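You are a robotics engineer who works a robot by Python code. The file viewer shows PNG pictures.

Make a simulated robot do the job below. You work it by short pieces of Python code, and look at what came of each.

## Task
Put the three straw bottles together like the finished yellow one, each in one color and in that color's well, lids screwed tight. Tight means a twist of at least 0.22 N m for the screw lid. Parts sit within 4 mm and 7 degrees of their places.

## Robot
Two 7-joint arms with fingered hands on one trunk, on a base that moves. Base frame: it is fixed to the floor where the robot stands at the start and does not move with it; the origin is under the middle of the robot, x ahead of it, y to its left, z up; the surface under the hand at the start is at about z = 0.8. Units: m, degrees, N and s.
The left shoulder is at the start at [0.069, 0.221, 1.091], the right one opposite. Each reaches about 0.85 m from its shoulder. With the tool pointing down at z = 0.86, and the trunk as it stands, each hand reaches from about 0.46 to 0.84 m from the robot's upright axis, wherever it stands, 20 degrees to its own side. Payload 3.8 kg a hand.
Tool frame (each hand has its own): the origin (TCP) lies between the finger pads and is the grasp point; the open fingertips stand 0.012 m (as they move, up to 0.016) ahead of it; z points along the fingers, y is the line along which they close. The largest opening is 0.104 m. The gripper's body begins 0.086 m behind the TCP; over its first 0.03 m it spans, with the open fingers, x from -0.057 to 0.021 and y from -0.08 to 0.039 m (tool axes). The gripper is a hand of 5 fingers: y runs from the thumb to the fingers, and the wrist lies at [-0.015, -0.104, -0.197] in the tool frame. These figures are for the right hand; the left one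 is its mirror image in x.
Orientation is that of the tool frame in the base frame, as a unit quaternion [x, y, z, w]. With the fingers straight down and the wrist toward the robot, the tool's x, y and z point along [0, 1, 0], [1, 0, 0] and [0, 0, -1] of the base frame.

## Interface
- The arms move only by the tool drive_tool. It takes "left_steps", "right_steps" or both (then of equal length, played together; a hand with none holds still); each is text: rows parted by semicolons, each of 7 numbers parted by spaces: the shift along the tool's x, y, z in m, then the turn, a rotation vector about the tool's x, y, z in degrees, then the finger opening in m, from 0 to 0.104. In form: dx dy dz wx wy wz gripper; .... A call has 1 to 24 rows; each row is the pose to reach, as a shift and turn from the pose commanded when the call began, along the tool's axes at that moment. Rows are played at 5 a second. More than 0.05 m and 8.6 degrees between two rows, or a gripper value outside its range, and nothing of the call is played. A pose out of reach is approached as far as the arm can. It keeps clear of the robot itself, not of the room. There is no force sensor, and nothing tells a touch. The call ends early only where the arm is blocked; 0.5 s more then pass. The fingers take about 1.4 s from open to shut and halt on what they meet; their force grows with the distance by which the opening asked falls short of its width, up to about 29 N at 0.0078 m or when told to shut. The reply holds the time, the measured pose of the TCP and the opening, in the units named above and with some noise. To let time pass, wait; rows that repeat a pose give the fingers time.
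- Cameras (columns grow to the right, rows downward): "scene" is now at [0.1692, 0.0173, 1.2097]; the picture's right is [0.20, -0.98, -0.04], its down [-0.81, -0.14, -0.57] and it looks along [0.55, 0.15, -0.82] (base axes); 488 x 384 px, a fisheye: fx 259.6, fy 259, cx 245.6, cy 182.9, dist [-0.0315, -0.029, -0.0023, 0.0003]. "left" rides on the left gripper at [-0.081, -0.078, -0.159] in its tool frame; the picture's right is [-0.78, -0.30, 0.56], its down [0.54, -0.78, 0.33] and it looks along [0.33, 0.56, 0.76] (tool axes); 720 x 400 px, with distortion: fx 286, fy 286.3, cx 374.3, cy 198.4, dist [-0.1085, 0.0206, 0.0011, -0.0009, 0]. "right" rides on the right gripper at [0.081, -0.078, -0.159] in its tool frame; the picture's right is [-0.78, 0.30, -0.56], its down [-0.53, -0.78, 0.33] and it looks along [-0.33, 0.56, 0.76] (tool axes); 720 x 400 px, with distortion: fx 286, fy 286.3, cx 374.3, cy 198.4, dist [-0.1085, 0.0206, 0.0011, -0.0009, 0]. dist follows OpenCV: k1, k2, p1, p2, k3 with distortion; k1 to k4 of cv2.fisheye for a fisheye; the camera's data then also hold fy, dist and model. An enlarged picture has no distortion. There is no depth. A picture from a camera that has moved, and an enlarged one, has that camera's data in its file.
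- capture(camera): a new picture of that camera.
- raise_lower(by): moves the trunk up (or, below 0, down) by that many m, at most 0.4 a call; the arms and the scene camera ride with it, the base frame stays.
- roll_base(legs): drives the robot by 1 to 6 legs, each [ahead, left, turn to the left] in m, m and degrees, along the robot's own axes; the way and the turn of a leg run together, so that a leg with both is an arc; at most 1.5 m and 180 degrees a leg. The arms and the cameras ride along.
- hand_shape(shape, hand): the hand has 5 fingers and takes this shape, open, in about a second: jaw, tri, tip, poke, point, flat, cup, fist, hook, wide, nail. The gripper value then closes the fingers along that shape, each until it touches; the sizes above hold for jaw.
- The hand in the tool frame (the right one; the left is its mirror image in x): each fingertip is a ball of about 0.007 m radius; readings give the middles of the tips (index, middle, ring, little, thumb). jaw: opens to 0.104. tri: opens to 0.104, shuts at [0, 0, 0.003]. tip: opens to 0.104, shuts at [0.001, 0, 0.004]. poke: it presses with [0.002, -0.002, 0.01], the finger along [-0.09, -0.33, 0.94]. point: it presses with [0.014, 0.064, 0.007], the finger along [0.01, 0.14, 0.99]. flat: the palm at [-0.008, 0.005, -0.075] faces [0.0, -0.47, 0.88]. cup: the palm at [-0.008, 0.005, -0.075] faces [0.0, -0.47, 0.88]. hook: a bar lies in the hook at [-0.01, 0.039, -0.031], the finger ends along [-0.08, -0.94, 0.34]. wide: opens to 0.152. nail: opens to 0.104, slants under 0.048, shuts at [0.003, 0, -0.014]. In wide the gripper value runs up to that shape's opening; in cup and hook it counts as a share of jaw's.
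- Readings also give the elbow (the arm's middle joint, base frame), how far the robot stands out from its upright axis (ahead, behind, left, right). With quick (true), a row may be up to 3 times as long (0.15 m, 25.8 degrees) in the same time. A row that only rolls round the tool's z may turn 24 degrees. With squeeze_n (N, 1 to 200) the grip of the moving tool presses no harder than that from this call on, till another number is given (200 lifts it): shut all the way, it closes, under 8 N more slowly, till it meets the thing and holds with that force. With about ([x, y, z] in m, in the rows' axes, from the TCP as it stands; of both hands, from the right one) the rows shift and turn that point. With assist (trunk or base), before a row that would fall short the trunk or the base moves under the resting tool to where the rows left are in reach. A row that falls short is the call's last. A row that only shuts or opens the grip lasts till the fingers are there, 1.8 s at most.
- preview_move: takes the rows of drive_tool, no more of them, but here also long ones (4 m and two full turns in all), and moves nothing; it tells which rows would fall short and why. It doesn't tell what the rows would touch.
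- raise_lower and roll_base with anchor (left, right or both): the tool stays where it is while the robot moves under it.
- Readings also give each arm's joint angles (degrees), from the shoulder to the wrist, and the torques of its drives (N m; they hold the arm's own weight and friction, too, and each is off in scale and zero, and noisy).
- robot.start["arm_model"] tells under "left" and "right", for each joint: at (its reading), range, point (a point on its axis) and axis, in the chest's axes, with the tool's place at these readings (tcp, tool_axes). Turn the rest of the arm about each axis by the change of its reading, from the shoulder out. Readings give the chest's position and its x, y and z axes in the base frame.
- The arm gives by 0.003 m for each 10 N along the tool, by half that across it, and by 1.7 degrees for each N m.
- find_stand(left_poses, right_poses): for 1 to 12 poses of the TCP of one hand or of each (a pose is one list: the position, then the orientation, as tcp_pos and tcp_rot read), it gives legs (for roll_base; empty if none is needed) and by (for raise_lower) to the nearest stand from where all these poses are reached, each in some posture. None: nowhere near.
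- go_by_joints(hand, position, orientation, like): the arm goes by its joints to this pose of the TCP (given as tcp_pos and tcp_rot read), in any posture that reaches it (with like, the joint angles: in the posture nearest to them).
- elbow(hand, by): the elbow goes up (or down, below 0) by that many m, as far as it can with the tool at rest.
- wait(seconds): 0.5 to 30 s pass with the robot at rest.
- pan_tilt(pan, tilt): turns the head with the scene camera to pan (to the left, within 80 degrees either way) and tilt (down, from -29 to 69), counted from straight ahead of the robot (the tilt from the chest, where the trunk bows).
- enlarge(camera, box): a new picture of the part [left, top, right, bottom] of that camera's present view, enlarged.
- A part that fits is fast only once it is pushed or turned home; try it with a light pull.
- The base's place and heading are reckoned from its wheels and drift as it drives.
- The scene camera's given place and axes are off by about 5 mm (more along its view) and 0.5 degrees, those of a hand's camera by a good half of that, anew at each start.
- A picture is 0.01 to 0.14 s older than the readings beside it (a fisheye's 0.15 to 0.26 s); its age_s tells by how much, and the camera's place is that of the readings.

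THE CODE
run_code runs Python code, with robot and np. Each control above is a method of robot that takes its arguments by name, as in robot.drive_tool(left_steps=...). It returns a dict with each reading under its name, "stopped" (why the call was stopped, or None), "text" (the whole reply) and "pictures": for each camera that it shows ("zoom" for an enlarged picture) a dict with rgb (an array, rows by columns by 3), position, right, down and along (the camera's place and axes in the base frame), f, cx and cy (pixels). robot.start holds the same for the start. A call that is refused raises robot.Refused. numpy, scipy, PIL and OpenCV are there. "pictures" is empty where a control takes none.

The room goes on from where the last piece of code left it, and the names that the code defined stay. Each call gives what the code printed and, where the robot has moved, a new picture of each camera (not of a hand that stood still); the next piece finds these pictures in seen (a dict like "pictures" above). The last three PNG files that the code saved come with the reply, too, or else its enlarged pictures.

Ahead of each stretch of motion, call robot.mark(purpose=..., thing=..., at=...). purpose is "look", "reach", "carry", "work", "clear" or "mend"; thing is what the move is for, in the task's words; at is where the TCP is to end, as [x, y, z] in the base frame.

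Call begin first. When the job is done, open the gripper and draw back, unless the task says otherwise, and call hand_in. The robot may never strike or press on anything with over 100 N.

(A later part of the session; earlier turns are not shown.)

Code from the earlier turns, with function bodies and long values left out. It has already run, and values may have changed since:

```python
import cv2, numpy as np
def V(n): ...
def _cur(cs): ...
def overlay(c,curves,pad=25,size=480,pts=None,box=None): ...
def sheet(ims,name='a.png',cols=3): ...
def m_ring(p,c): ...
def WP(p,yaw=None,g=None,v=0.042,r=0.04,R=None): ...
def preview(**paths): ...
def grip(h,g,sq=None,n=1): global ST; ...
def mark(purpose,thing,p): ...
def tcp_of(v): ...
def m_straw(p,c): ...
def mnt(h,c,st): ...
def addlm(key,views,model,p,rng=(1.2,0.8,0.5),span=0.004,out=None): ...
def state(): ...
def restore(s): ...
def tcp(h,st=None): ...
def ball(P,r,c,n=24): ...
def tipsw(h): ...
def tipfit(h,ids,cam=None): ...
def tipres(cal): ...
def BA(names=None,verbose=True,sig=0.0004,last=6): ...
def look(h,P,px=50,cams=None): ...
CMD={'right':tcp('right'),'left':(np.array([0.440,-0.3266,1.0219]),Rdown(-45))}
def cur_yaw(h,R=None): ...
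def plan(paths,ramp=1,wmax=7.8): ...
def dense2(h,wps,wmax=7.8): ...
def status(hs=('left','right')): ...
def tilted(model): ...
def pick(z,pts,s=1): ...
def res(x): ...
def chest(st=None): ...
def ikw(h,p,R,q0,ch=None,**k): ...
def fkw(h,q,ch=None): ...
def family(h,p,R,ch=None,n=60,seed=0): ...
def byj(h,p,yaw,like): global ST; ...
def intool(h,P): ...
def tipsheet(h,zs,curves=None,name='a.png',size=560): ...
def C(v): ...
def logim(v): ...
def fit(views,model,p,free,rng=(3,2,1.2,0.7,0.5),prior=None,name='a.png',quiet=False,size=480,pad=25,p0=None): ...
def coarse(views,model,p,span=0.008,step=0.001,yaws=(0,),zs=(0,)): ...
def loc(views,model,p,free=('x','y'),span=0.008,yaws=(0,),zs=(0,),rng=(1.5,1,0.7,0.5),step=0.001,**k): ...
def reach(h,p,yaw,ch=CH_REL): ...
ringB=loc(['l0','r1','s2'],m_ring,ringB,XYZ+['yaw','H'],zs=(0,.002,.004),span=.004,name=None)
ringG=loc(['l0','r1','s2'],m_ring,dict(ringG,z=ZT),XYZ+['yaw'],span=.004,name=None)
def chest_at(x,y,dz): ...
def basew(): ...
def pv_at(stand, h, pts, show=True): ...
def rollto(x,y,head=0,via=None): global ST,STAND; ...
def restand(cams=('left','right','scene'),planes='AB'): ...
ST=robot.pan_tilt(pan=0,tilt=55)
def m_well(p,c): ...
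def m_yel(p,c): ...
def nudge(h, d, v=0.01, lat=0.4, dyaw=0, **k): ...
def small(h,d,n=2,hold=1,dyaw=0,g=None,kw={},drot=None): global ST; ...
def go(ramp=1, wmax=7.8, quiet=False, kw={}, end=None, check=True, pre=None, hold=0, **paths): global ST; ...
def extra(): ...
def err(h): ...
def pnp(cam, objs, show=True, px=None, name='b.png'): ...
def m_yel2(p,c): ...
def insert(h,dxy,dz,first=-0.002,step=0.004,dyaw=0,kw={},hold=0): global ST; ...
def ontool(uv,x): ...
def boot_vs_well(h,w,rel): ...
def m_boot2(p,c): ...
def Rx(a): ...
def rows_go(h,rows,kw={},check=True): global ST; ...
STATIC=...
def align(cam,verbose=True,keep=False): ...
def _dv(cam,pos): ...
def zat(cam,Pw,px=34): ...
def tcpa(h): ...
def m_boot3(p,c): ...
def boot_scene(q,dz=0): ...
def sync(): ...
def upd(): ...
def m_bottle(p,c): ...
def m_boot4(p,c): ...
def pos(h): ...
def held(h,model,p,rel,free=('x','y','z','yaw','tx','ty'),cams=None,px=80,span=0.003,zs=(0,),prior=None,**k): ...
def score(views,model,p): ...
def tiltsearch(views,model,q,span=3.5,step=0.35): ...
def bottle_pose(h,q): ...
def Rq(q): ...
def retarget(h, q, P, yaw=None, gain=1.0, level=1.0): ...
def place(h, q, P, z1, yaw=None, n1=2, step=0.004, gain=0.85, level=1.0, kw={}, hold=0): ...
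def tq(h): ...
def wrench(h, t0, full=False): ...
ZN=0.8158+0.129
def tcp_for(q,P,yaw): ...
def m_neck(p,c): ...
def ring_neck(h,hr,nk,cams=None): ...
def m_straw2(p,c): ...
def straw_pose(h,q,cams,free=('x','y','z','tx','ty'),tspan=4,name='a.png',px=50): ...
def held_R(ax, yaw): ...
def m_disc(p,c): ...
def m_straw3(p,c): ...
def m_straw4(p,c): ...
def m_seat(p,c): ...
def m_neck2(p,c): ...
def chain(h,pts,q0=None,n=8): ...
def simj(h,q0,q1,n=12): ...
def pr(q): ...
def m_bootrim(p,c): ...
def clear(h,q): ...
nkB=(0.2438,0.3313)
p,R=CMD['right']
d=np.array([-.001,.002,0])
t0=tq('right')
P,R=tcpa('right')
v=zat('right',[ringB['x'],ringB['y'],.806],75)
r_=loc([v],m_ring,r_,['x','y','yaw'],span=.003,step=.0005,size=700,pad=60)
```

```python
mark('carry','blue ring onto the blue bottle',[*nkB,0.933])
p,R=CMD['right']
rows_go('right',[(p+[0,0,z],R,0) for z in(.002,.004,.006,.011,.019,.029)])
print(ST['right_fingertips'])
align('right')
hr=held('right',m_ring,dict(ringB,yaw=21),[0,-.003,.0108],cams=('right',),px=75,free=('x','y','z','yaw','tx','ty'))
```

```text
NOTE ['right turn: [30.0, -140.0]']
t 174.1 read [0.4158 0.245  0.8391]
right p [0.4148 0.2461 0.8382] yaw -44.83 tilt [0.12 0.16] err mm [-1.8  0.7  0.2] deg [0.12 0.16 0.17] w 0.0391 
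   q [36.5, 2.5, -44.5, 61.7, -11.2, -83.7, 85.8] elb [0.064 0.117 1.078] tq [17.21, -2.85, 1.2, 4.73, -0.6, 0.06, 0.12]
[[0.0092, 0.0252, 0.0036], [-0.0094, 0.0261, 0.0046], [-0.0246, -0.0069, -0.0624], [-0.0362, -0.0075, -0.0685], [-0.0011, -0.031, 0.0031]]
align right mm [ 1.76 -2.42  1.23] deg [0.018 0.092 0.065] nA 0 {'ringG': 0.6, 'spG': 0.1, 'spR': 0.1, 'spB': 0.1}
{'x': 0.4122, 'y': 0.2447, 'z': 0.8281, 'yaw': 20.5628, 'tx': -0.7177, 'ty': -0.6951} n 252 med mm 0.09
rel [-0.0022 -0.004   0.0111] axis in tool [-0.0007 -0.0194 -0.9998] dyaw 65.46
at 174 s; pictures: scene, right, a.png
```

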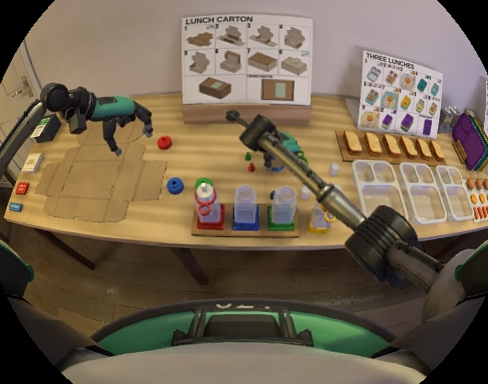

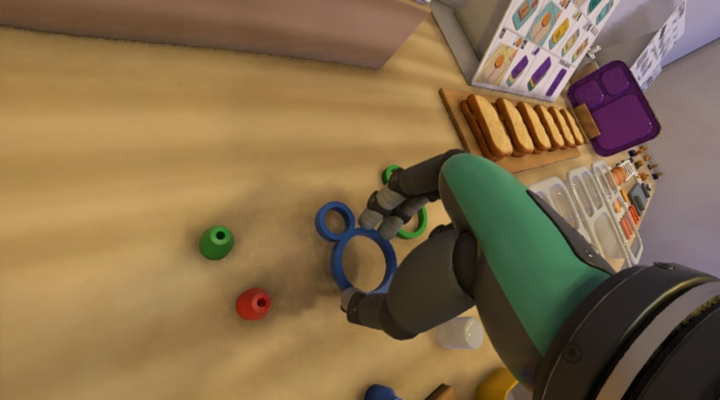

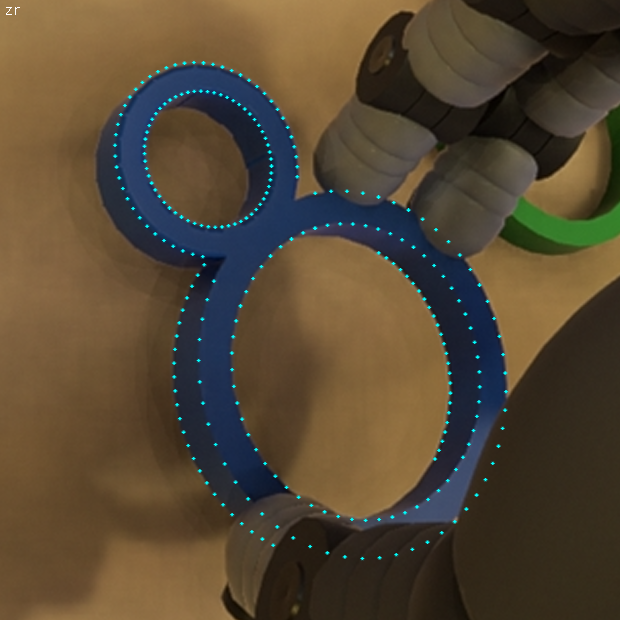

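```python
yw=180-65.46;Rh=held_R(hr['Rrel'][:,2],yw);tp=np.array([*nkB,ZN+.0075])-Rh@hr['rel'];print(tp)
p,R=CMD['right']
go(right=[WP(p+[0,0,.06],-35,r=.03),WP([0.38,0.265,0.985],20,r=.05),WP(tp+[0.015,-0.005,.03],yw-8,R=None,r=.02),WP(tp,yw,R=Rh,v=.015)],kw=dict(squeeze_n=4),hold=1)
for c in ('right','scene'):align(c)
hr=held('right',m_ring,dict(ringB,yaw=180),hr['rel'],cams=('right','scene'),px=75,name='b.png')
d=ring_neck('right',hr,nkB)
```

```text
[0.2401 0.3343 0.9633]
  NOTE ['right turn: [160.0, -130.0]']
t 179.1 24 rows
right p [0.2417 0.3341 0.9642] yaw 114.63 tilt [-0.77 -0.58] err mm [ 1.6 -0.1  0.9] deg [ 0.22 -0.08  0.09] w 0.0391 
   q [43.3, 25.6, -52.8, 95.3, 79.8, -84.5, -60.9] elb [0.081 0.005 1.113] tq [15.42, -0.42, 4.56, 3.47, 0.8, 0.22, 0.13]
align right mm [ 0.1   0.29 -0.4 ] deg [ 0.015 -0.032 -0.06 ] nA 0 {'spR': 0.1, 'spB': 0.0, 'lidR': 2.3}
align scene mm [ 0.55 -1.16  2.44] deg [-0.001  0.028  0.031] nA 75 {'ringG': 0.1, 'spG': 3.7, 'spR': 0.1, 'spB': 0.2, 'lidG': 0.2, 'lidB': 0.3, 'lidR': 0.2, 'yel2': 0.1}
{'x': 0.2455, 'y': 0.3303, 'z': 0.9535, 'yaw': 178.1116, 'tx': -0.379, 'ty': 0.1021} n 367 med mm 0.12
rel [-0.0018 -0.0044  0.011 ] axis in tool [-0.0081 -0.0117 -0.9999] dyaw 63.42
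zr neck 0.2437 0.3320 ring 0.2454 0.3304  ring-neck mm 1.7 -1.6 dz 8.7
zs neck 0.2441 0.3312 ring 0.2465 0.3308  ring-neck mm 2.4 -0.5 dz 8.7
at 179 s; pictures: scene, right, b.png, a.png
```

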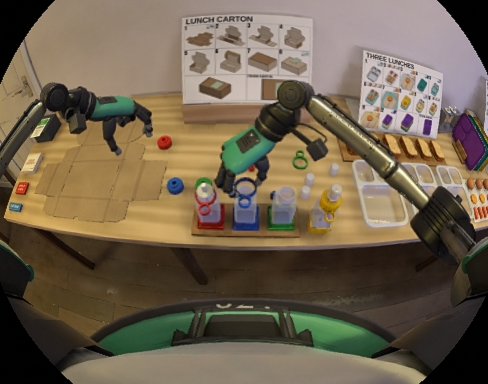

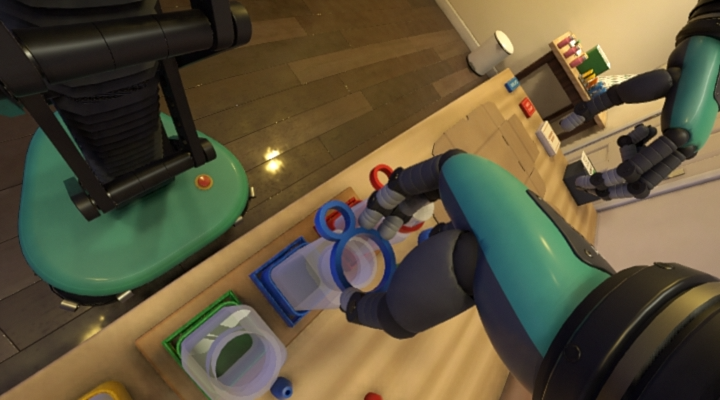

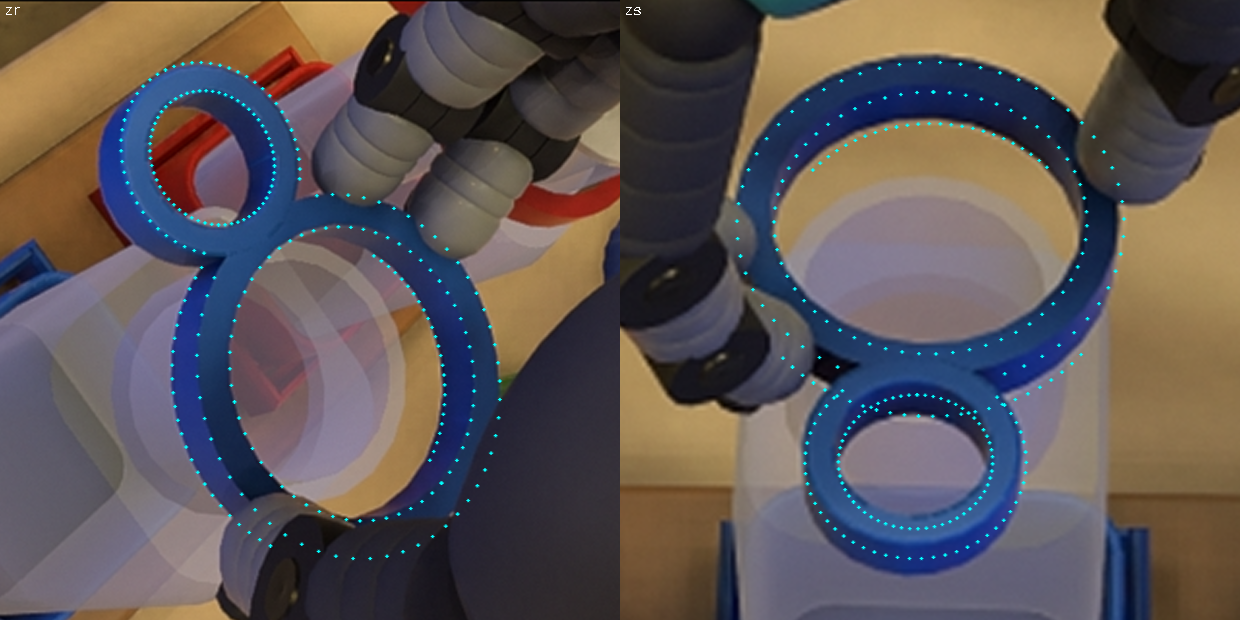

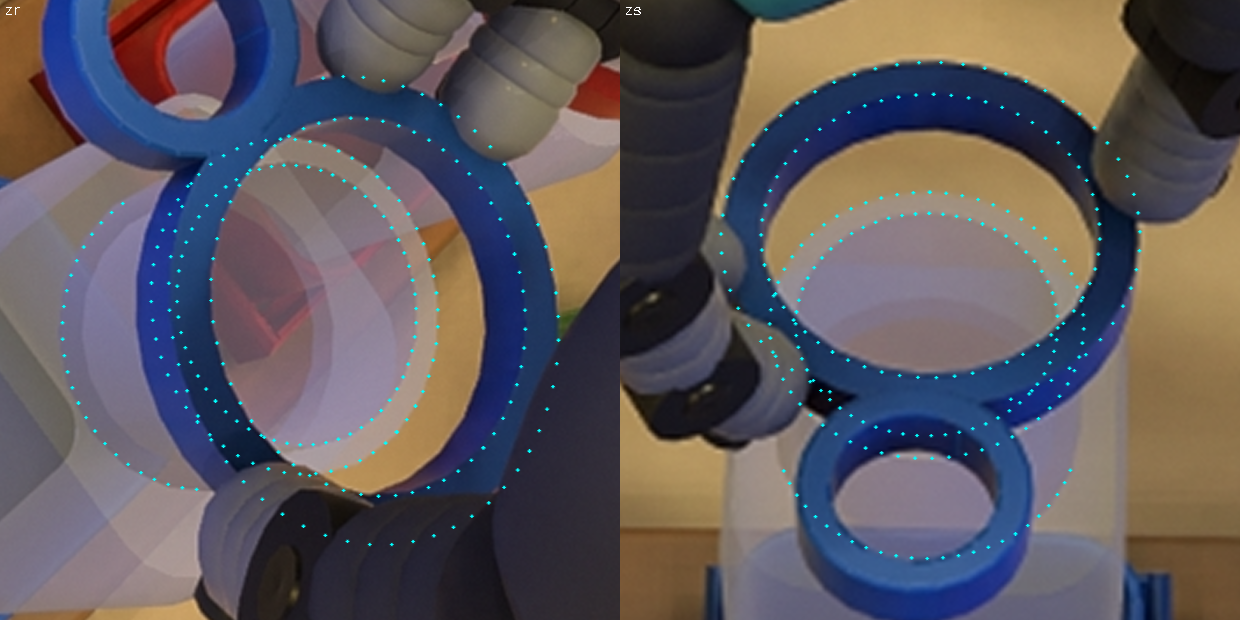

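```python
align('left')
def rel3(vv,mA,a,mB,b,freeA=('x','y'),freeB=('x','y'),size=600,span=.002):
    # per view: fit both things at their assumed heights; then solve A-B in 3D from the parallax
    A=[];y=[];ims=[]
    for v in vv:
        fa=loc([v],mA,a,freeA,span=span,step=.0005,name=None,quiet=True,rng=(.8,.5));fb=loc([v],mB,b,freeB,span=span,step=.0005,name=None,quiet=True,rng=(.8,.5))
        c=C(v);d=np.array([fa['x'],fa['y'],fa['z']+fa.get('H',0)*.7])-c['position'];s=d[:2]/-d[2];e=np.array([fa['x']-fb['x'],fa['y']-fb['y']])*1e3
        print(v['name'],'A %.4f %.4f B %.4f %.4f'%(fa['x'],fa['y'],fb['x'],fb['y']),'A-B',np.round(e,1),'slope',np.round(s,2))
        A+=[[1,0,s[0]],[0,1,s[1]]];y+=list(e);ims.append(overlay(c,list(_cur(mA(fa,c)))+list(_cur(mB(fb,c))),size=size))
    x=np.linalg.lstsq(np.array(A+[[0,0,.25]]),np.array(y+[0]),rcond=None)[0];print('A-B mm',np.round(x[:2],1),'dz %.1f'%((a['z']-b['z'])*1e3+x[2]),'res',np.round(np.array(A)@x-y,1))
    sheet(ims);return np.r_[x[:2]*1e-3,a['z']-b['z']+x[2]*1e-3]
vv=[zat(c,[*nkB,ZN+.005],px) for c,px in(('right',70),('left',36),('scene',24))]
d=rel3(vv,tilted(m_ring),hr,m_neck,dict(x=nkB[0],y=nkB[1],z=ZN))
```

```text
align left mm [-0.85 -2.13  1.  ] deg [ 0.126 -0.014  0.027] nA 73 {'ringG': 0.1, 'spG': 0.1, 'spR': 0.2, 'spB': 0.1, 'lidG': 0.1, 'lidB': 0.1, 'lidR': 0.1}
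zr A 0.2454 0.3304 B 0.2436 0.3320 A-B [ 1.8 -1.6] slope [0.28 0.59]
zl A 0.2459 0.3306 B 0.2434 0.3303 A-B [2.4 0.3] slope [ 0.2  -1.02]
zs A 0.2471 0.3308 B 0.2441 0.3313 A-B [ 3.  -0.5] slope [0.65 0.01]
A-B mm [ 2.7 -0.7] dz 7.9 res [ 0.7  0.4  0.1 -0.2 -0.9 -0.2]
at 179 s; pictures: a.png
```

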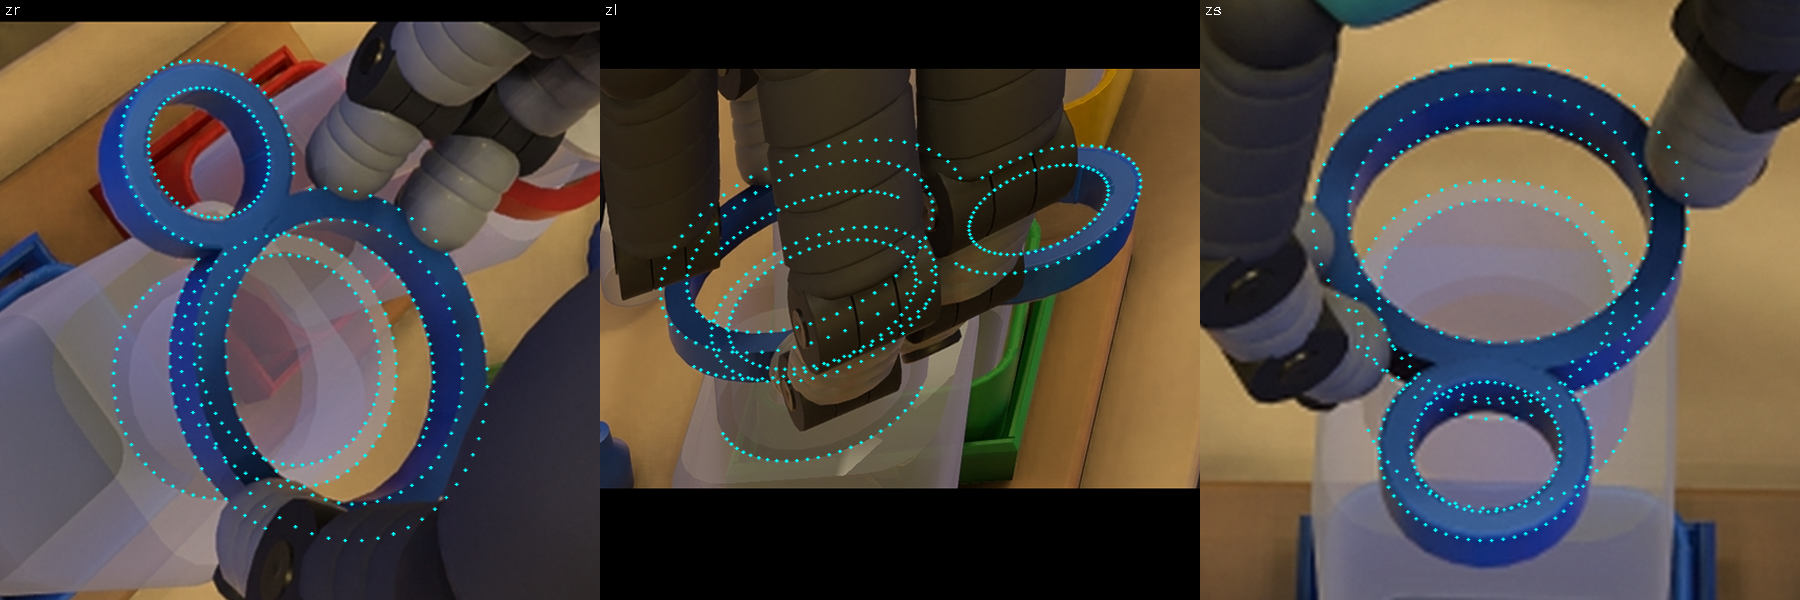

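```python
small('right',(-0.0021,0.0006,-0.0045),n=2,hold=1,dyaw=1.2)
for c in ('right','scene','left'):align(c,False)
P,R=tcpa('right');o=P+R@hr['rel'];h2=dict(hr,x=o[0],y=o[1],z=o[2],yaw=hr['yaw']+1.2)
vv=[zat(c,[*nkB,ZN+.005],px) for c,px in(('right',70),('left',36),('scene',24))]
d=rel3(vv,tilted(m_ring),h2,m_neck,dict(x=nkB[0],y=nkB[1],z=ZN))
```

```text
NOTE ['right turn: [160.0, -130.0]']
t 179.9 read [0.239  0.3345 0.9585]
right p [0.2396 0.335  0.9577] yaw 116.09 tilt [-1.02 -0.52] err mm [ 1.7  0.2 -1.1] deg [-0.04  0.01  0.35] w 0.0391 
   q [43.1, 25.2, -53.5, 94.8, 79.7, -84.7, -62.0] elb [0.082 0.007 1.114] tq [15.27, 0.68, 4.25, 3.75, 0.73, 0.31, 0.13]
zr A 0.2419 0.3311 B 0.2433 0.3328 A-B [-1.4 -1.7] slope [0.26 0.6 ]
zl A 0.2429 0.3332 B 0.2436 0.3302 A-B [-0.6  3. ] slope [ 0.18 -0.99]
zs A 0.2427 0.3319 B 0.2456 0.3334 A-B [-2.9 -1.5] slope [0.64 0.02]
A-B mm [-0.5 -0.5] dz 1.5 res [ 0.1 -0.6 -0.5 -0.4  0.4  1. ]
at 180 s; pictures: scene, right, a.png
```

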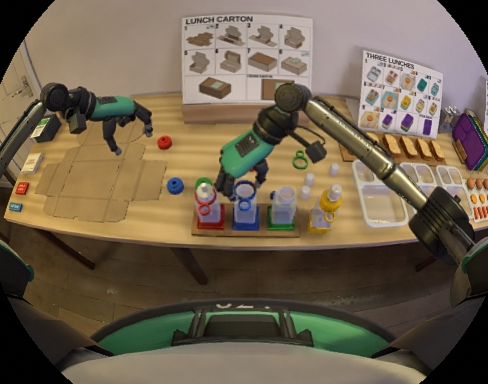

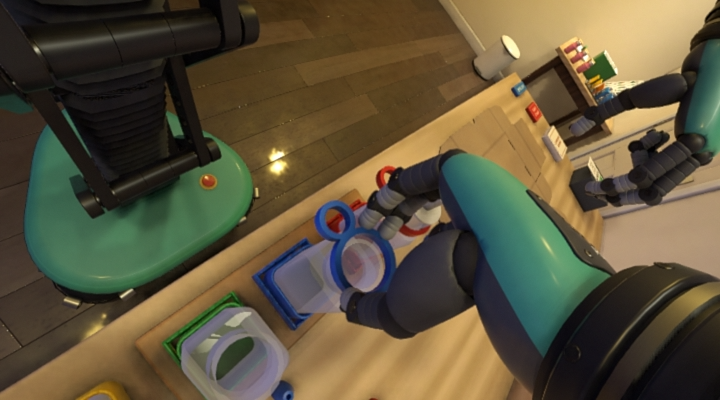

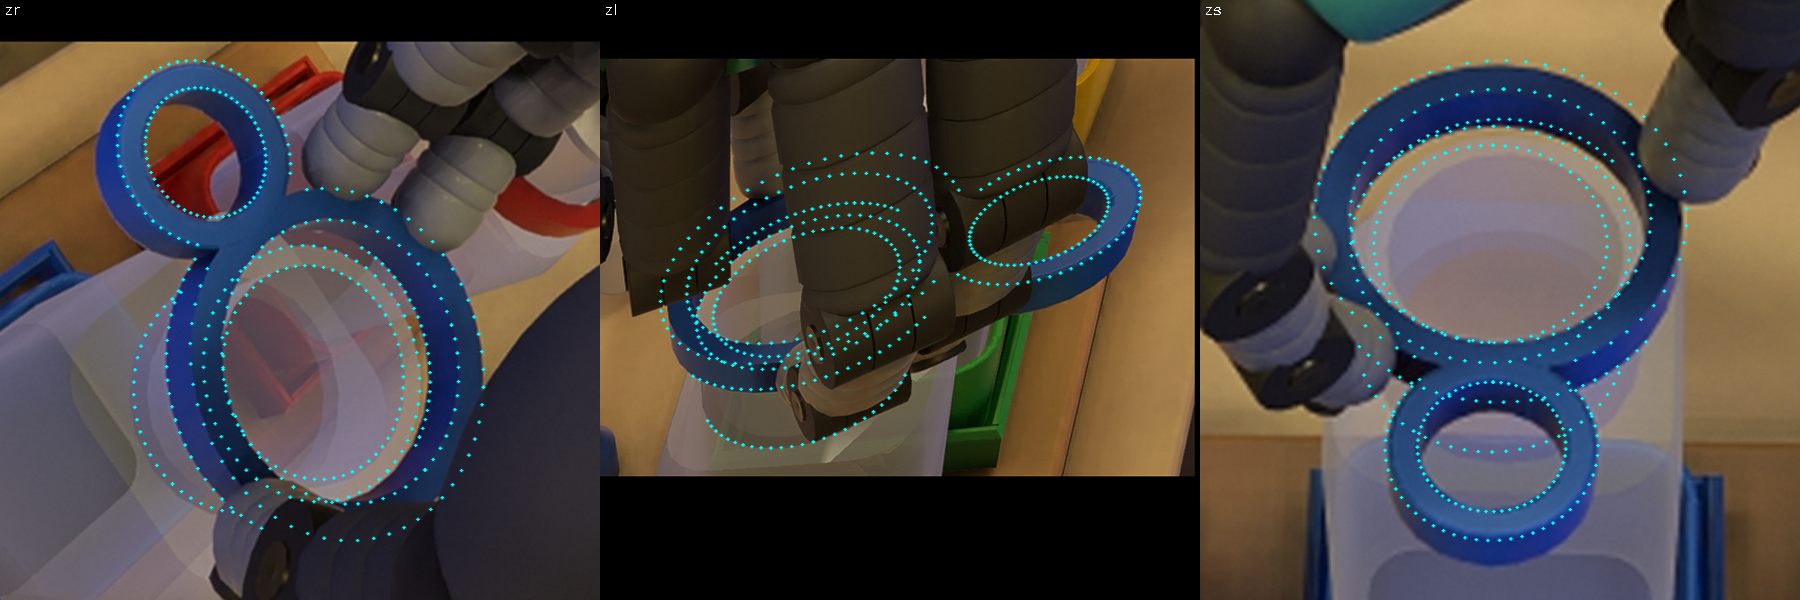

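```python
t0=tq('right')
insert('right',(0.0003,0.0),-0.0245,first=-0.003,step=0.004)
wrench('right',t0);print(ST['right_fingertips'])
for c in ('right','scene','left'):align(c,False)
P,R=tcpa('right');o=P+R@hr['rel'];h2=dict(hr,x=o[0],y=o[1],z=0.922,yaw=hr['yaw']+1.2)
vv=[zat(c,[*nkB,ZN-.015],px) for c,px in(('right',70),('left',36),('scene',24))]
h2=loc(vv,tilted(m_ring),h2,['x','y','z','yaw','tx','ty'],span=.002,step=.0005,zs=(-.001,0,.001,.002,.003),size=600)
```

```text
NOTE ['right turn: [170.0, -130.0]']
t 181.8 read [0.2372 0.3351 0.9351]
right p [0.2376 0.3344 0.9356] yaw 115.81 tilt [-1.   -0.54] err mm [-0.7 -0.4  1.3] deg [-0.01 -0.02  0.07] w 0.0381 
   q [41.4, 25.0, -54.4, 92.8, 78.5, -82.6, -64.3] elb [0.076 0.011 1.105] tq [15.91, -0.3, 4.26, 3.58, 0.72, 0.1, 0.15]
F [-0.3 -0.6  0.8] M [-0.08 -0.01  0.02]
[[0.009, 0.0241, 0.0058], [-0.0094, 0.0261, 0.0046], [-0.025, -0.0058, -0.0618], [-0.0361, -0.0061, -0.068], [-0.0007, -0.0313, 0.0034]]
{'x': 0.2418, 'y': 0.332, 'z': 0.9233, 'yaw': 181.1631, 'tx': 0.2516, 'ty': -0.029} n 614 med mm 0.11
at 182 s; pictures: scene, right, a.png
```

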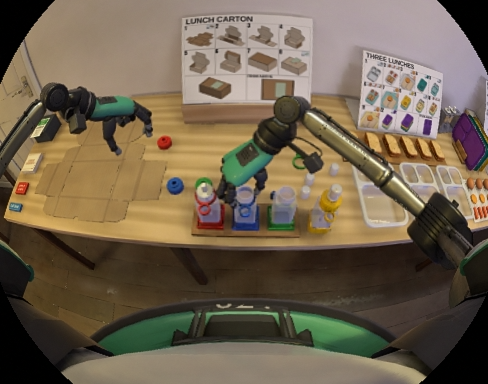

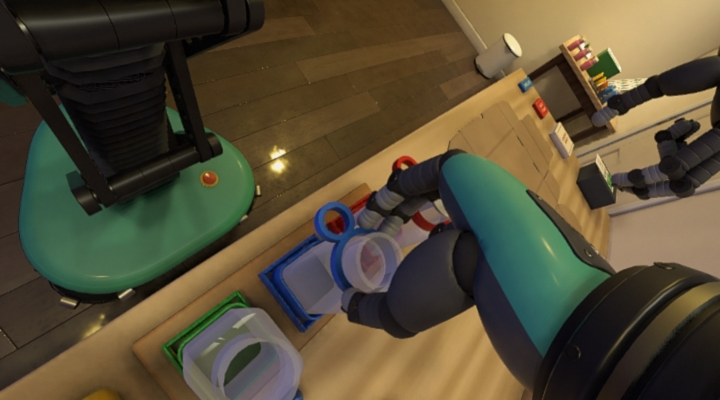

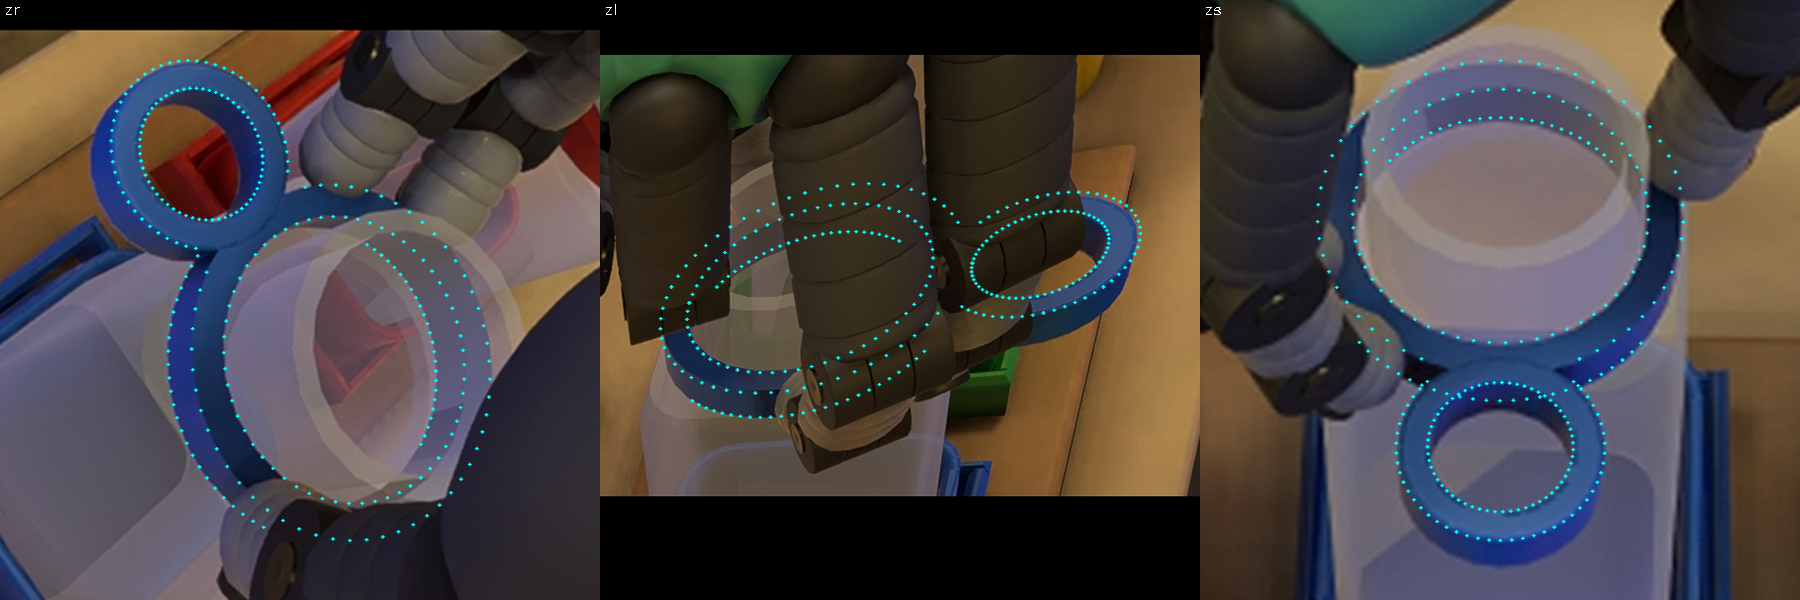

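```python
p,R=CMD['right'];rg=np.array([ringG['x'],ringG['y']])
path=[WP(p+[0,0,.065],116,v=.025,r=.02),WP([0.34,0.26,1.01],50,r=.05),WP([0.42,0.18,0.97],-30,r=.05),WP([*rg,0.90],-66,r=.03),WP([*rg,0.845],-66,v=.025)]
t=preview(right=path+[WP([*rg,0.808],-66)])
if 'fall short' not in t:
    mark('reach','green ring',[*rg,0.812])
    go(right=path,pre={'right':0.057})
    print(clear('right',np.array(ST['right_joint angles'])))
    for c in ('right','left','scene'):align(c)
    v=zat('right',[*rg,.806],55)
    r_=loc([v],m_ring,ringG,['x','y','yaw'],span=.003,step=.0005,size=600,name='b.png')
    P,R=tcpa('right');print(P,(np.array([r_['x'],r_['y'],r_['z']])-P)@R, np.array([r_['x'],r_['y']])-P[:2])
    vv=[zat(c,[*nkB,ZN-.015],px) for c,px in(('left',36),('scene',24))]
    hB=loc(vv,tilted(m_ring),h2,['x','y','z','yaw','tx','ty'],span=.002,step=.0005,zs=(-.002,-.001,0),size=600)
```

```text
right 29 rows
right hand would fall short: row 22 (row 22: the arm is stretched; short by 0.03 m and 196.0 degrees; another posture of the arm reaches the last pose; with assist the robot looks for a place from which the rows are in reach)
right fingertips at the last pose, as now bent (base frame): [[0.459, 0.155, 0.803], [0.443, 0.146, 0.804], [0.415, 0.168, 0.87], [0.405, 0.164, 0.876], [0.427, 0.201, 0.805]]
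at 182 s; pictures: scene
```

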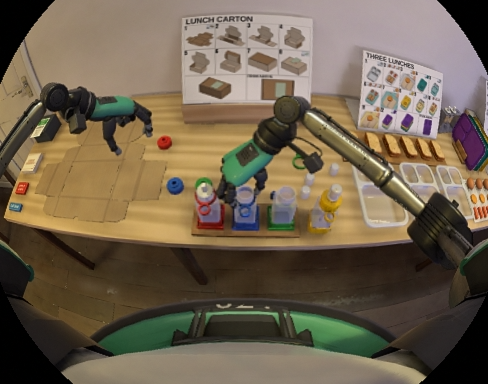

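```python
for yw_ in (-64,-62,-58):
    path=[WP(p+[0,0,.065],116,v=.025,r=.02),WP([0.34,0.26,1.01],50,r=.05),WP([0.42,0.18,0.97],-30,r=.05),WP([*rg,0.90],yw_,r=.03),WP([*rg,0.845],yw_,v=.025)]
    t=preview(right=path+[WP([*rg,0.808],yw_)])
nkG=(0.2445,0.2413)
for yw_ in (55,57):
    path=[WP(p+[0,0,.065],116,v=.025,r=.02),WP([0.38,0.21,1.0],70,r=.05),WP([*rg,0.90],yw_,r=.03),WP([*rg,0.808],yw_,r=0),WP([*rg,0.9],yw_+10),WP([.36,.2,1.0],yw_+90),WP([*nkG,0.99],yw_+185.5),WP([*nkG,0.93],yw_+185.5)]
    t=preview(right=path)
```

```text
right 29 rows
every row is in reach
right fingertips at the last pose, as now bent (base frame): [[0.459, 0.155, 0.803], [0.444, 0.146, 0.804], [0.416, 0.167, 0.87], [0.406, 0.163, 0.876], [0.426, 0.2, 0.805]]
right 29 rows
every row is in reach
right fingertips at the last pose, as now bent (base frame): [[0.46, 0.156, 0.803], [0.445, 0.146, 0.804], [0.416, 0.167, 0.87], [0.406, 0.161, 0.876], [0.425, 0.2, 0.805]]
right 28 rows
every row is in reach
right fingertips at the last pose, as now bent (base frame): [[0.461, 0.158, 0.803], [0.447, 0.146, 0.804], [0.416, 0.165, 0.87], [0.407, 0.159, 0.876], [0.423, 0.199, 0.805]]
right 40 rows
every row is in reach
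right fingertips at the last pose, as now bent (base frame): [[0.241, 0.222, 0.925], [0.225, 0.229, 0.926], [0.226, 0.265, 0.992], [0.217, 0.27, 0.998], [0.26, 0.275, 0.927]]
right 40 rows
every row is in reach
right fingertips at the last pose, as now bent (base frame): [[0.242, 0.222, 0.925], [0.225, 0.228, 0.926], [0.226, 0.264, 0.992], [0.216, 0.269, 0.998], [0.259, 0.275, 0.927]]
at 182 s; pictures: scene
```

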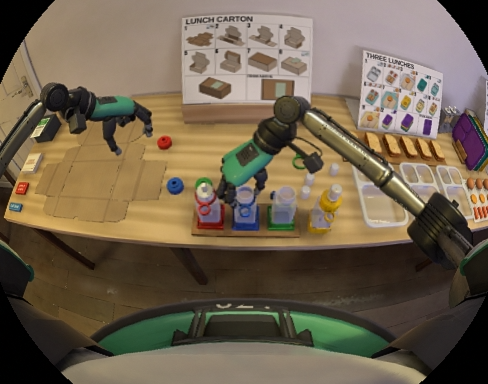

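```python
path=[WP(p+[0,0,.065],116,v=.025,r=.02),WP([0.38,0.21,1.0],75,r=.05),WP([*rg,0.91],58,r=.03),WP([*rg,0.845],58,v=.025)]
mark('reach','green ring',[*rg,0.812])
go(right=path,pre={'right':0.056})
print(clear('right',np.array(ST['right_joint angles'])))
for c in ('right','left','scene'):align(c)
v=zat('right',[*rg,.806],55)
r_=loc([v],m_ring,ringG,['x','y','yaw'],span=.003,step=.0005,size=600,name='b.png')
P,R=tcpa('right');print(P,(np.array([r_['x'],r_['y'],r_['z']])-P)@R, np.array([r_['x'],r_['y']])-P[:2])
vv=[zat(c,[*nkB,ZN-.015],px) for c,px in(('left',36),('scene',24))]
hB=loc(vv,tilted(m_ring),h2,['x','y','z','yaw','tx','ty'],span=.002,step=.0005,zs=(-.002,-.001,0),size=600)
```

```text
NOTE ['right turn: [140.0, -20.0]']
t 186.1 15 rows
right p [0.4384 0.1666 0.845 ] yaw 58.04 tilt [-0.04 -0.  ] err mm [-1.5 -0.  -0. ] deg [-0.04 -0.    0.04] w 0.057 
   q [42.7, 24.6, -40.5, 54.1, 72.1, -56.2, -54.2] elb [0.08  0.008 1.112] tq [18.35, 3.1, 3.12, 4.33, 0.5, 0.41, 0.22]
(array([0.082, 0.005, 1.114]), array([0.396, 0.069, 1.042]), {'yel': (0.128, 0.084), 'G': (0.205, 0.119), 'B': (0.286, 0.194), 'R': (0.37, 0.278)})
align right mm [ 1.81 -0.66  0.52] deg [-0.008  0.023  0.057] nA 31 {'ringG': 0.1, 'spG': 0.0, 'spR': 0.0, 'spB': 0.1}
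align left mm [-0.99 -2.1   0.85] deg [0.123 0.009 0.027] nA 73 {'ringG': 0.3, 'spG': 0.0, 'spR': 0.1, 'spB': 0.2, 'lidG': 0.1, 'lidB': 0.1, 'lidR': 0.1}
align scene mm [ 0.66 -0.99  2.45] deg [0.009 0.03  0.037] nA 81 {'ringG': 0.1, 'spG': 0.1, 'spR': 0.0, 'spB': 0.2, 'lidG': 0.2, 'lidB': 0.3, 'lidR': 0.4, 'yel2': 0.1}
{'x': 0.4399, 'y': 0.1666, 'yaw': -5.638} n 265 med mm 0.13
[0.4401 0.1671 0.8458] [-0.0001 -0.0005  0.0443] [-0.0002 -0.0005]
{'x': 0.2421, 'y': 0.3324, 'z': 0.9225, 'yaw': 180.9898, 'tx': 0.0916, 'ty': 1.1179} n 493 med mm 0.10
at 186 s; pictures: scene, right, b.png, a.png
```

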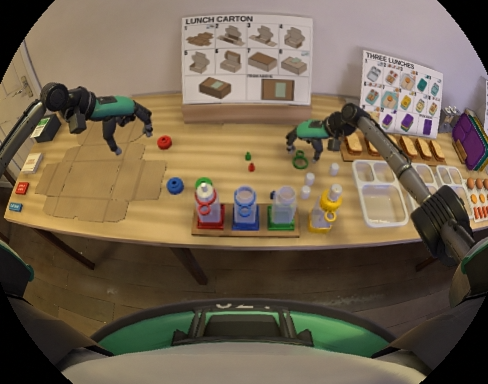

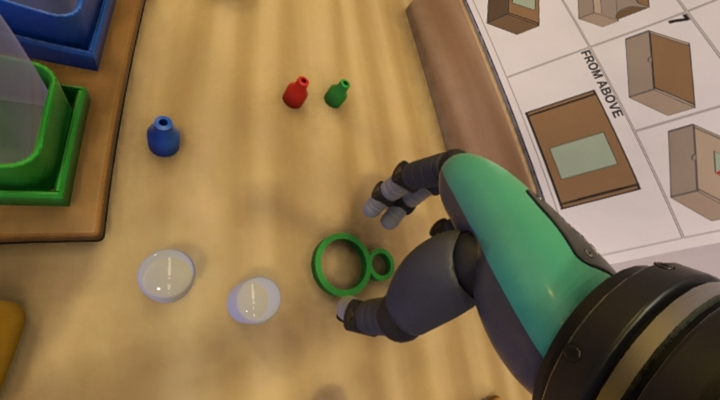

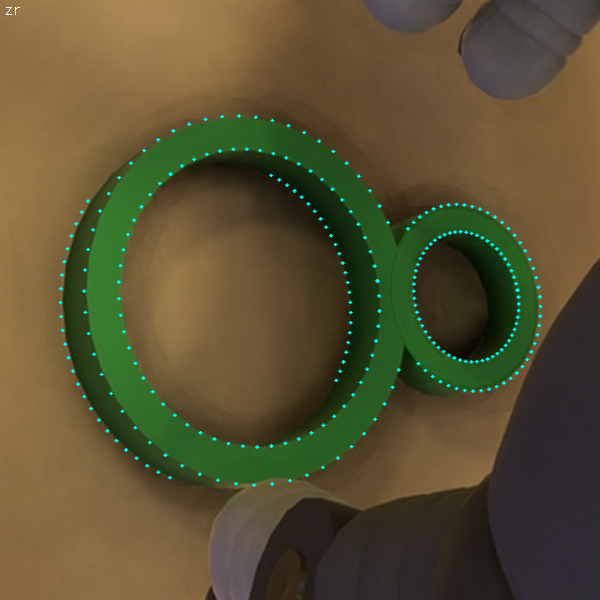

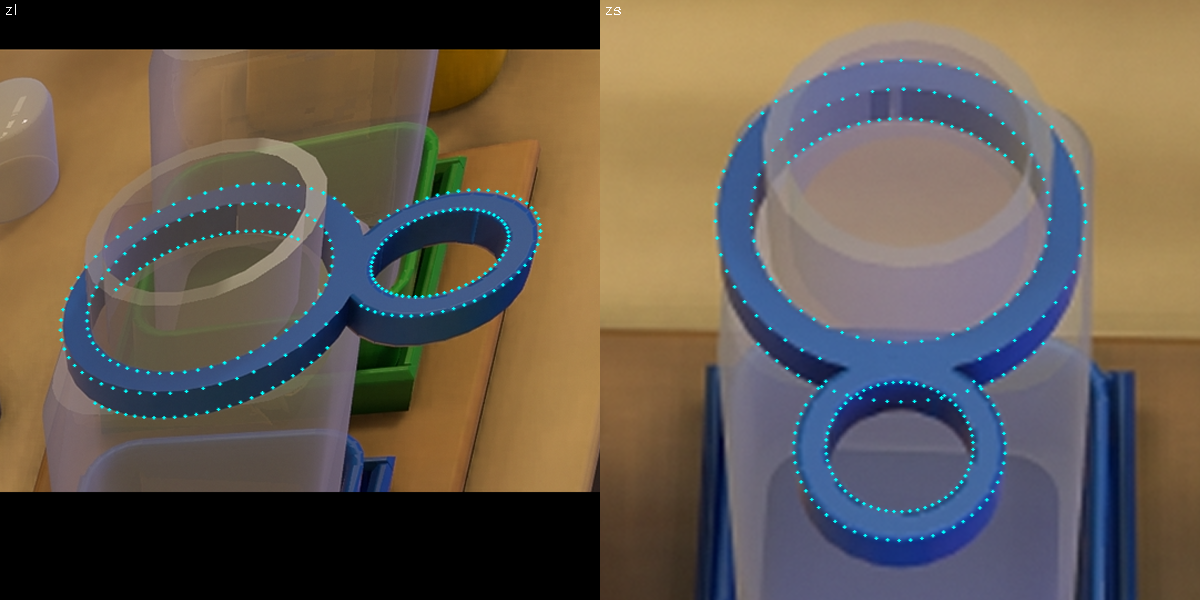

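```python
p,R=CMD['right'];d=np.array([0,0,0]);t0=tq('right')
rows_go('right',[(p+d+[0,0,z],R,0.056) for z in(-.010,-.021,-.030,-.0353,-.0353)])
wrench('right',t0)
grip('right',0,sq=7)
STATIC.pop('ringG')
align('right');P,R=tcpa('right');print(P)
v=zat('right',[*rg,.806],75)
r_=loc([v],m_ring,r_,['x','y','yaw'],span=.003,step=.0005,size=700,pad=60,yaws=(-4,-2,0,2,4))
print((np.array([r_['x'],r_['y'],r_['z']])-P)@R)
```

```text
NOTE ['right turn: [130.0, -10.0]']
t 187.3 read [0.4424 0.1661 0.8123]
right p [0.4403 0.1659 0.8124] yaw 57.94 tilt [-0.05 -0.09] err mm [ 0.5 -0.7  2.7] deg [-0.05 -0.09 -0.06] w 0.0569 
   q [43.6, 20.3, -39.7, 44.2, 73.6, -53.2, -61.6] elb [0.089 0.025 1.113] tq [17.18, 3.27, 1.72, 3.66, 0.32, 0.35, 0.13]
F [ 0.2  0.5 -3. ] M [-0.02 -0.04  0.04]
grip right 0.0448 None [[0.0091, 0.0288, 0.0046], [-0.009, 0.0276, 0.0038], [-0.0253, -0.0071, -0.0549], [-0.0362, -0.0092, -0.0623], [-0.0003, -0.032, 0.0023]]
align right mm [ 1.07 -0.95  0.93] deg [ 0.037  0.041 -0.009] nA 19 {'spG': 0.0, 'spR': 0.1, 'spB': 0.1}
[0.4423 0.167  0.8131]
{'x': 0.4388, 'y': 0.1649, 'yaw': -5.7681} n 203 med mm 0.12
[ 0.0019 -0.0037  0.0115]
at 188 s; pictures: scene, right, a.png
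```

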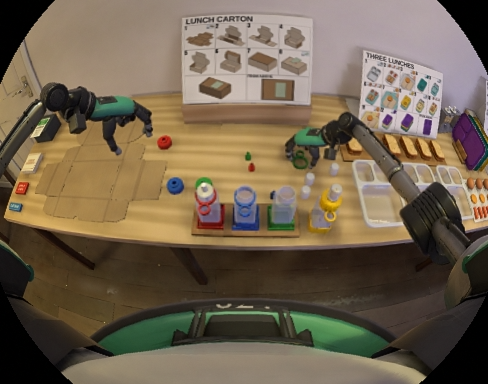

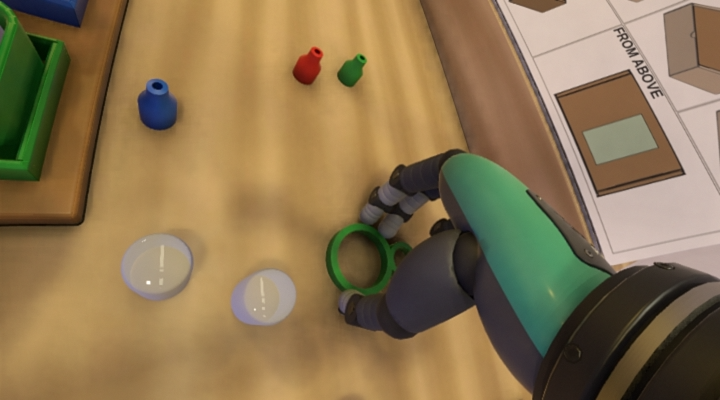

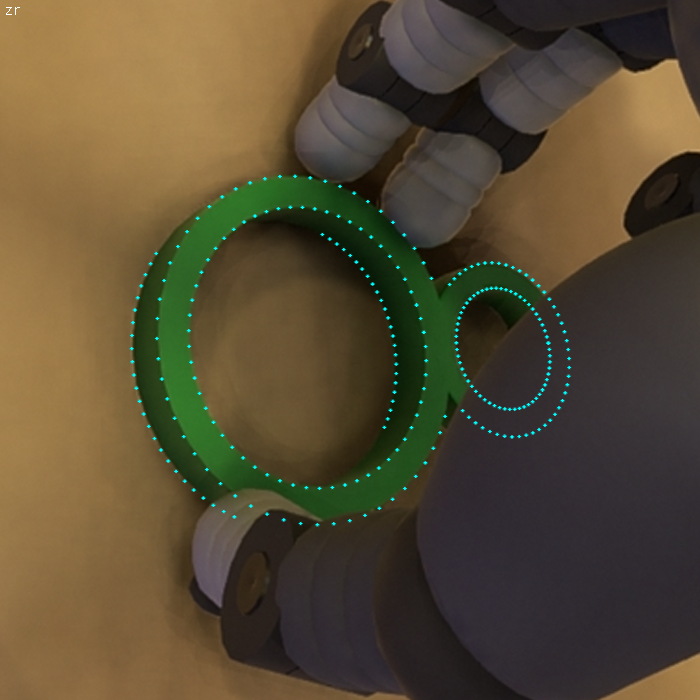

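```python
mark('carry','green ring onto the green bottle',[*nkG,0.933])
p,R=CMD['right']
rows_go('right',[(p+[0,0,z],R,0) for z in(.002,.004,.008,.016,.026)],kw=dict(squeeze_n=5))
print(ST['right_fingertips'])
align('right')
hr=held('right',m_ring,dict(ringG,yaw=-5.7),[0.0019,-.004,.0115],cams=('right','scene'),px=75,free=('x','y','z','yaw','tx','ty'))
```

```text
NOTE ['right turn: [140.0, -20.0]']
t 189.7 read [0.4395 0.1658 0.8353]
right p [0.4409 0.166  0.8357] yaw 58.02 tilt [-0.03 -0.06] err mm [ 1.1 -0.7  0. ] deg [-0.03 -0.06  0.02] w 0.0395 
   q [42.8, 23.3, -39.9, 51.3, 72.2, -55.4, -56.5] elb [0.082 0.011 1.113] tq [19.15, 2.27, 2.95, 3.73, 0.74, 0.21, 0.1]
[[0.0089, 0.0242, 0.004], [-0.0082, 0.0253, 0.0041], [-0.0251, -0.0059, -0.0642], [-0.0363, -0.0066, -0.0688], [0.0002, -0.03, 0.003]]
align right mm [ 0.51 -0.07  0.34] deg [-0.04   0.015  0.027] nA 25 {'spG': 0.0, 'spR': 0.1, 'spB': 0.1}
{'x': 0.4372, 'y': 0.1635, 'z': 0.8238, 'yaw': -5.2065, 'tx': 1.1056, 'ty': 2.8014} n 467 med mm 0.12
rel [ 0.0024 -0.0043  0.0119] axis in tool [-0.053   0.0094 -0.9985] dyaw -63.18
at 190 s; pictures: scene, right, a.png
```

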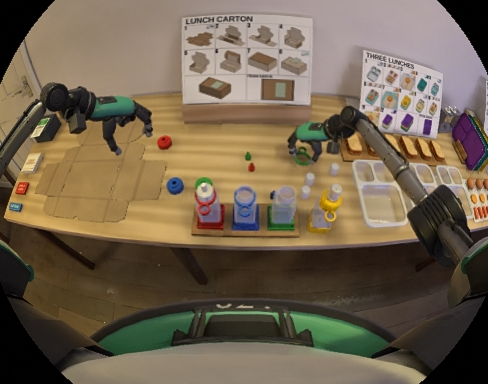

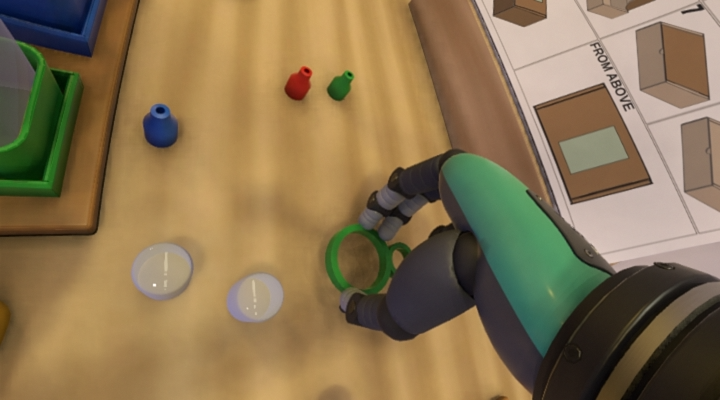

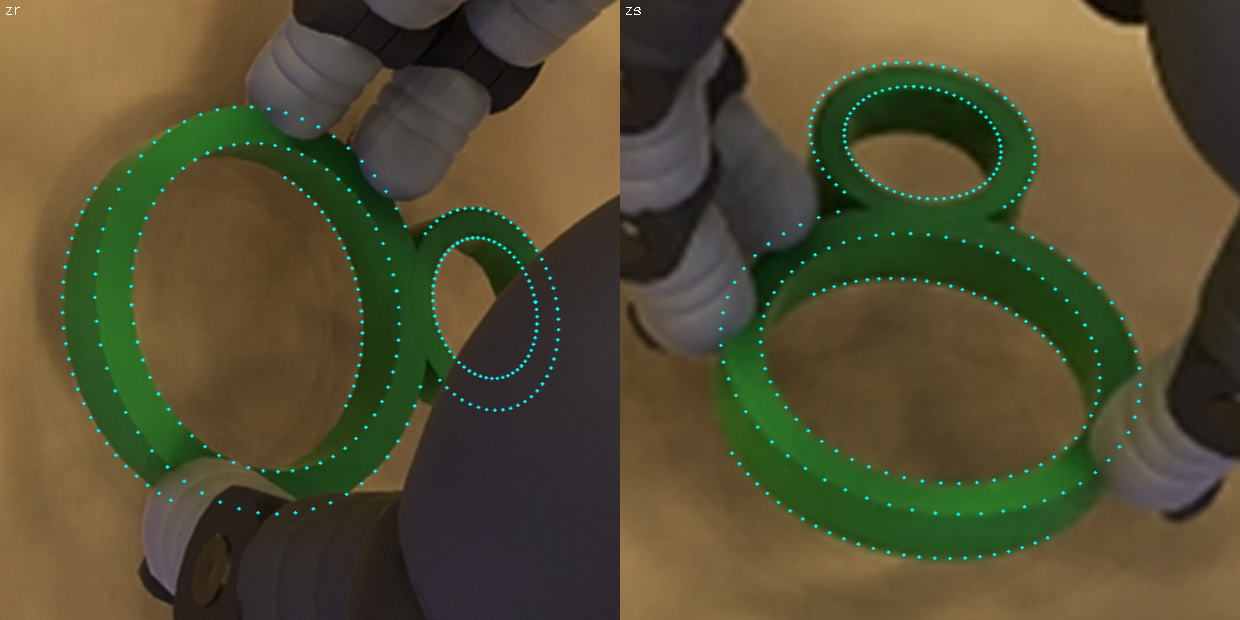

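```python
yw=243.0;Rh=held_R(hr['Rrel'][:,2],yw);tp=np.array([*nkG,ZN+.0075])-Rh@hr['rel'];print(tp)
p,R=CMD['right']
path=[WP(p+[-.005,.003,.06],63,r=.03),WP([0.36,0.21,0.98],125,r=.05),WP(tp+[0.015,-0.003,.022],yw-10,R=None,r=.02),WP(tp,yw,R=Rh,v=.015)]
t=preview(right=path+[WP(tp+[0,0,-.032],yw,R=Rh)])
if 'fall short' not in t:
    go(right=path,kw=dict(squeeze_n=4),hold=1)
    for c in ('right','scene','left'):align(c)
    hr=held('right',m_ring,dict(ringG,yaw=180),hr['rel'],cams=('right','scene','left'),px=75,name='b.png')
    vv=[zat(c,[*nkG,ZN+.005],px) for c,px in(('right',70),('left',36),('scene',24))]
    d=rel3(vv,tilted(m_ring),hr,m_neck,dict(x=nkG[0],y=nkG[1],z=ZN))
```

```text
[0.241  0.2383 0.9644]
right 27 rows
right hand would fall short: row 22, 23, 24 (row 22: joint 6, 7 at its end (1 is at the shoulder); short by 0.002 m and 27.0 degrees; another posture of the arm reaches the last pose; with assist the robot looks for a place from which the rows are in reach)
right fingertips at the last pose, as now bent (base frame): [[0.239, 0.219, 0.928], [0.223, 0.226, 0.929], [0.226, 0.26, 0.997], [0.216, 0.266, 1.003], [0.256, 0.272, 0.929]]
at 190 s; pictures: scene
```

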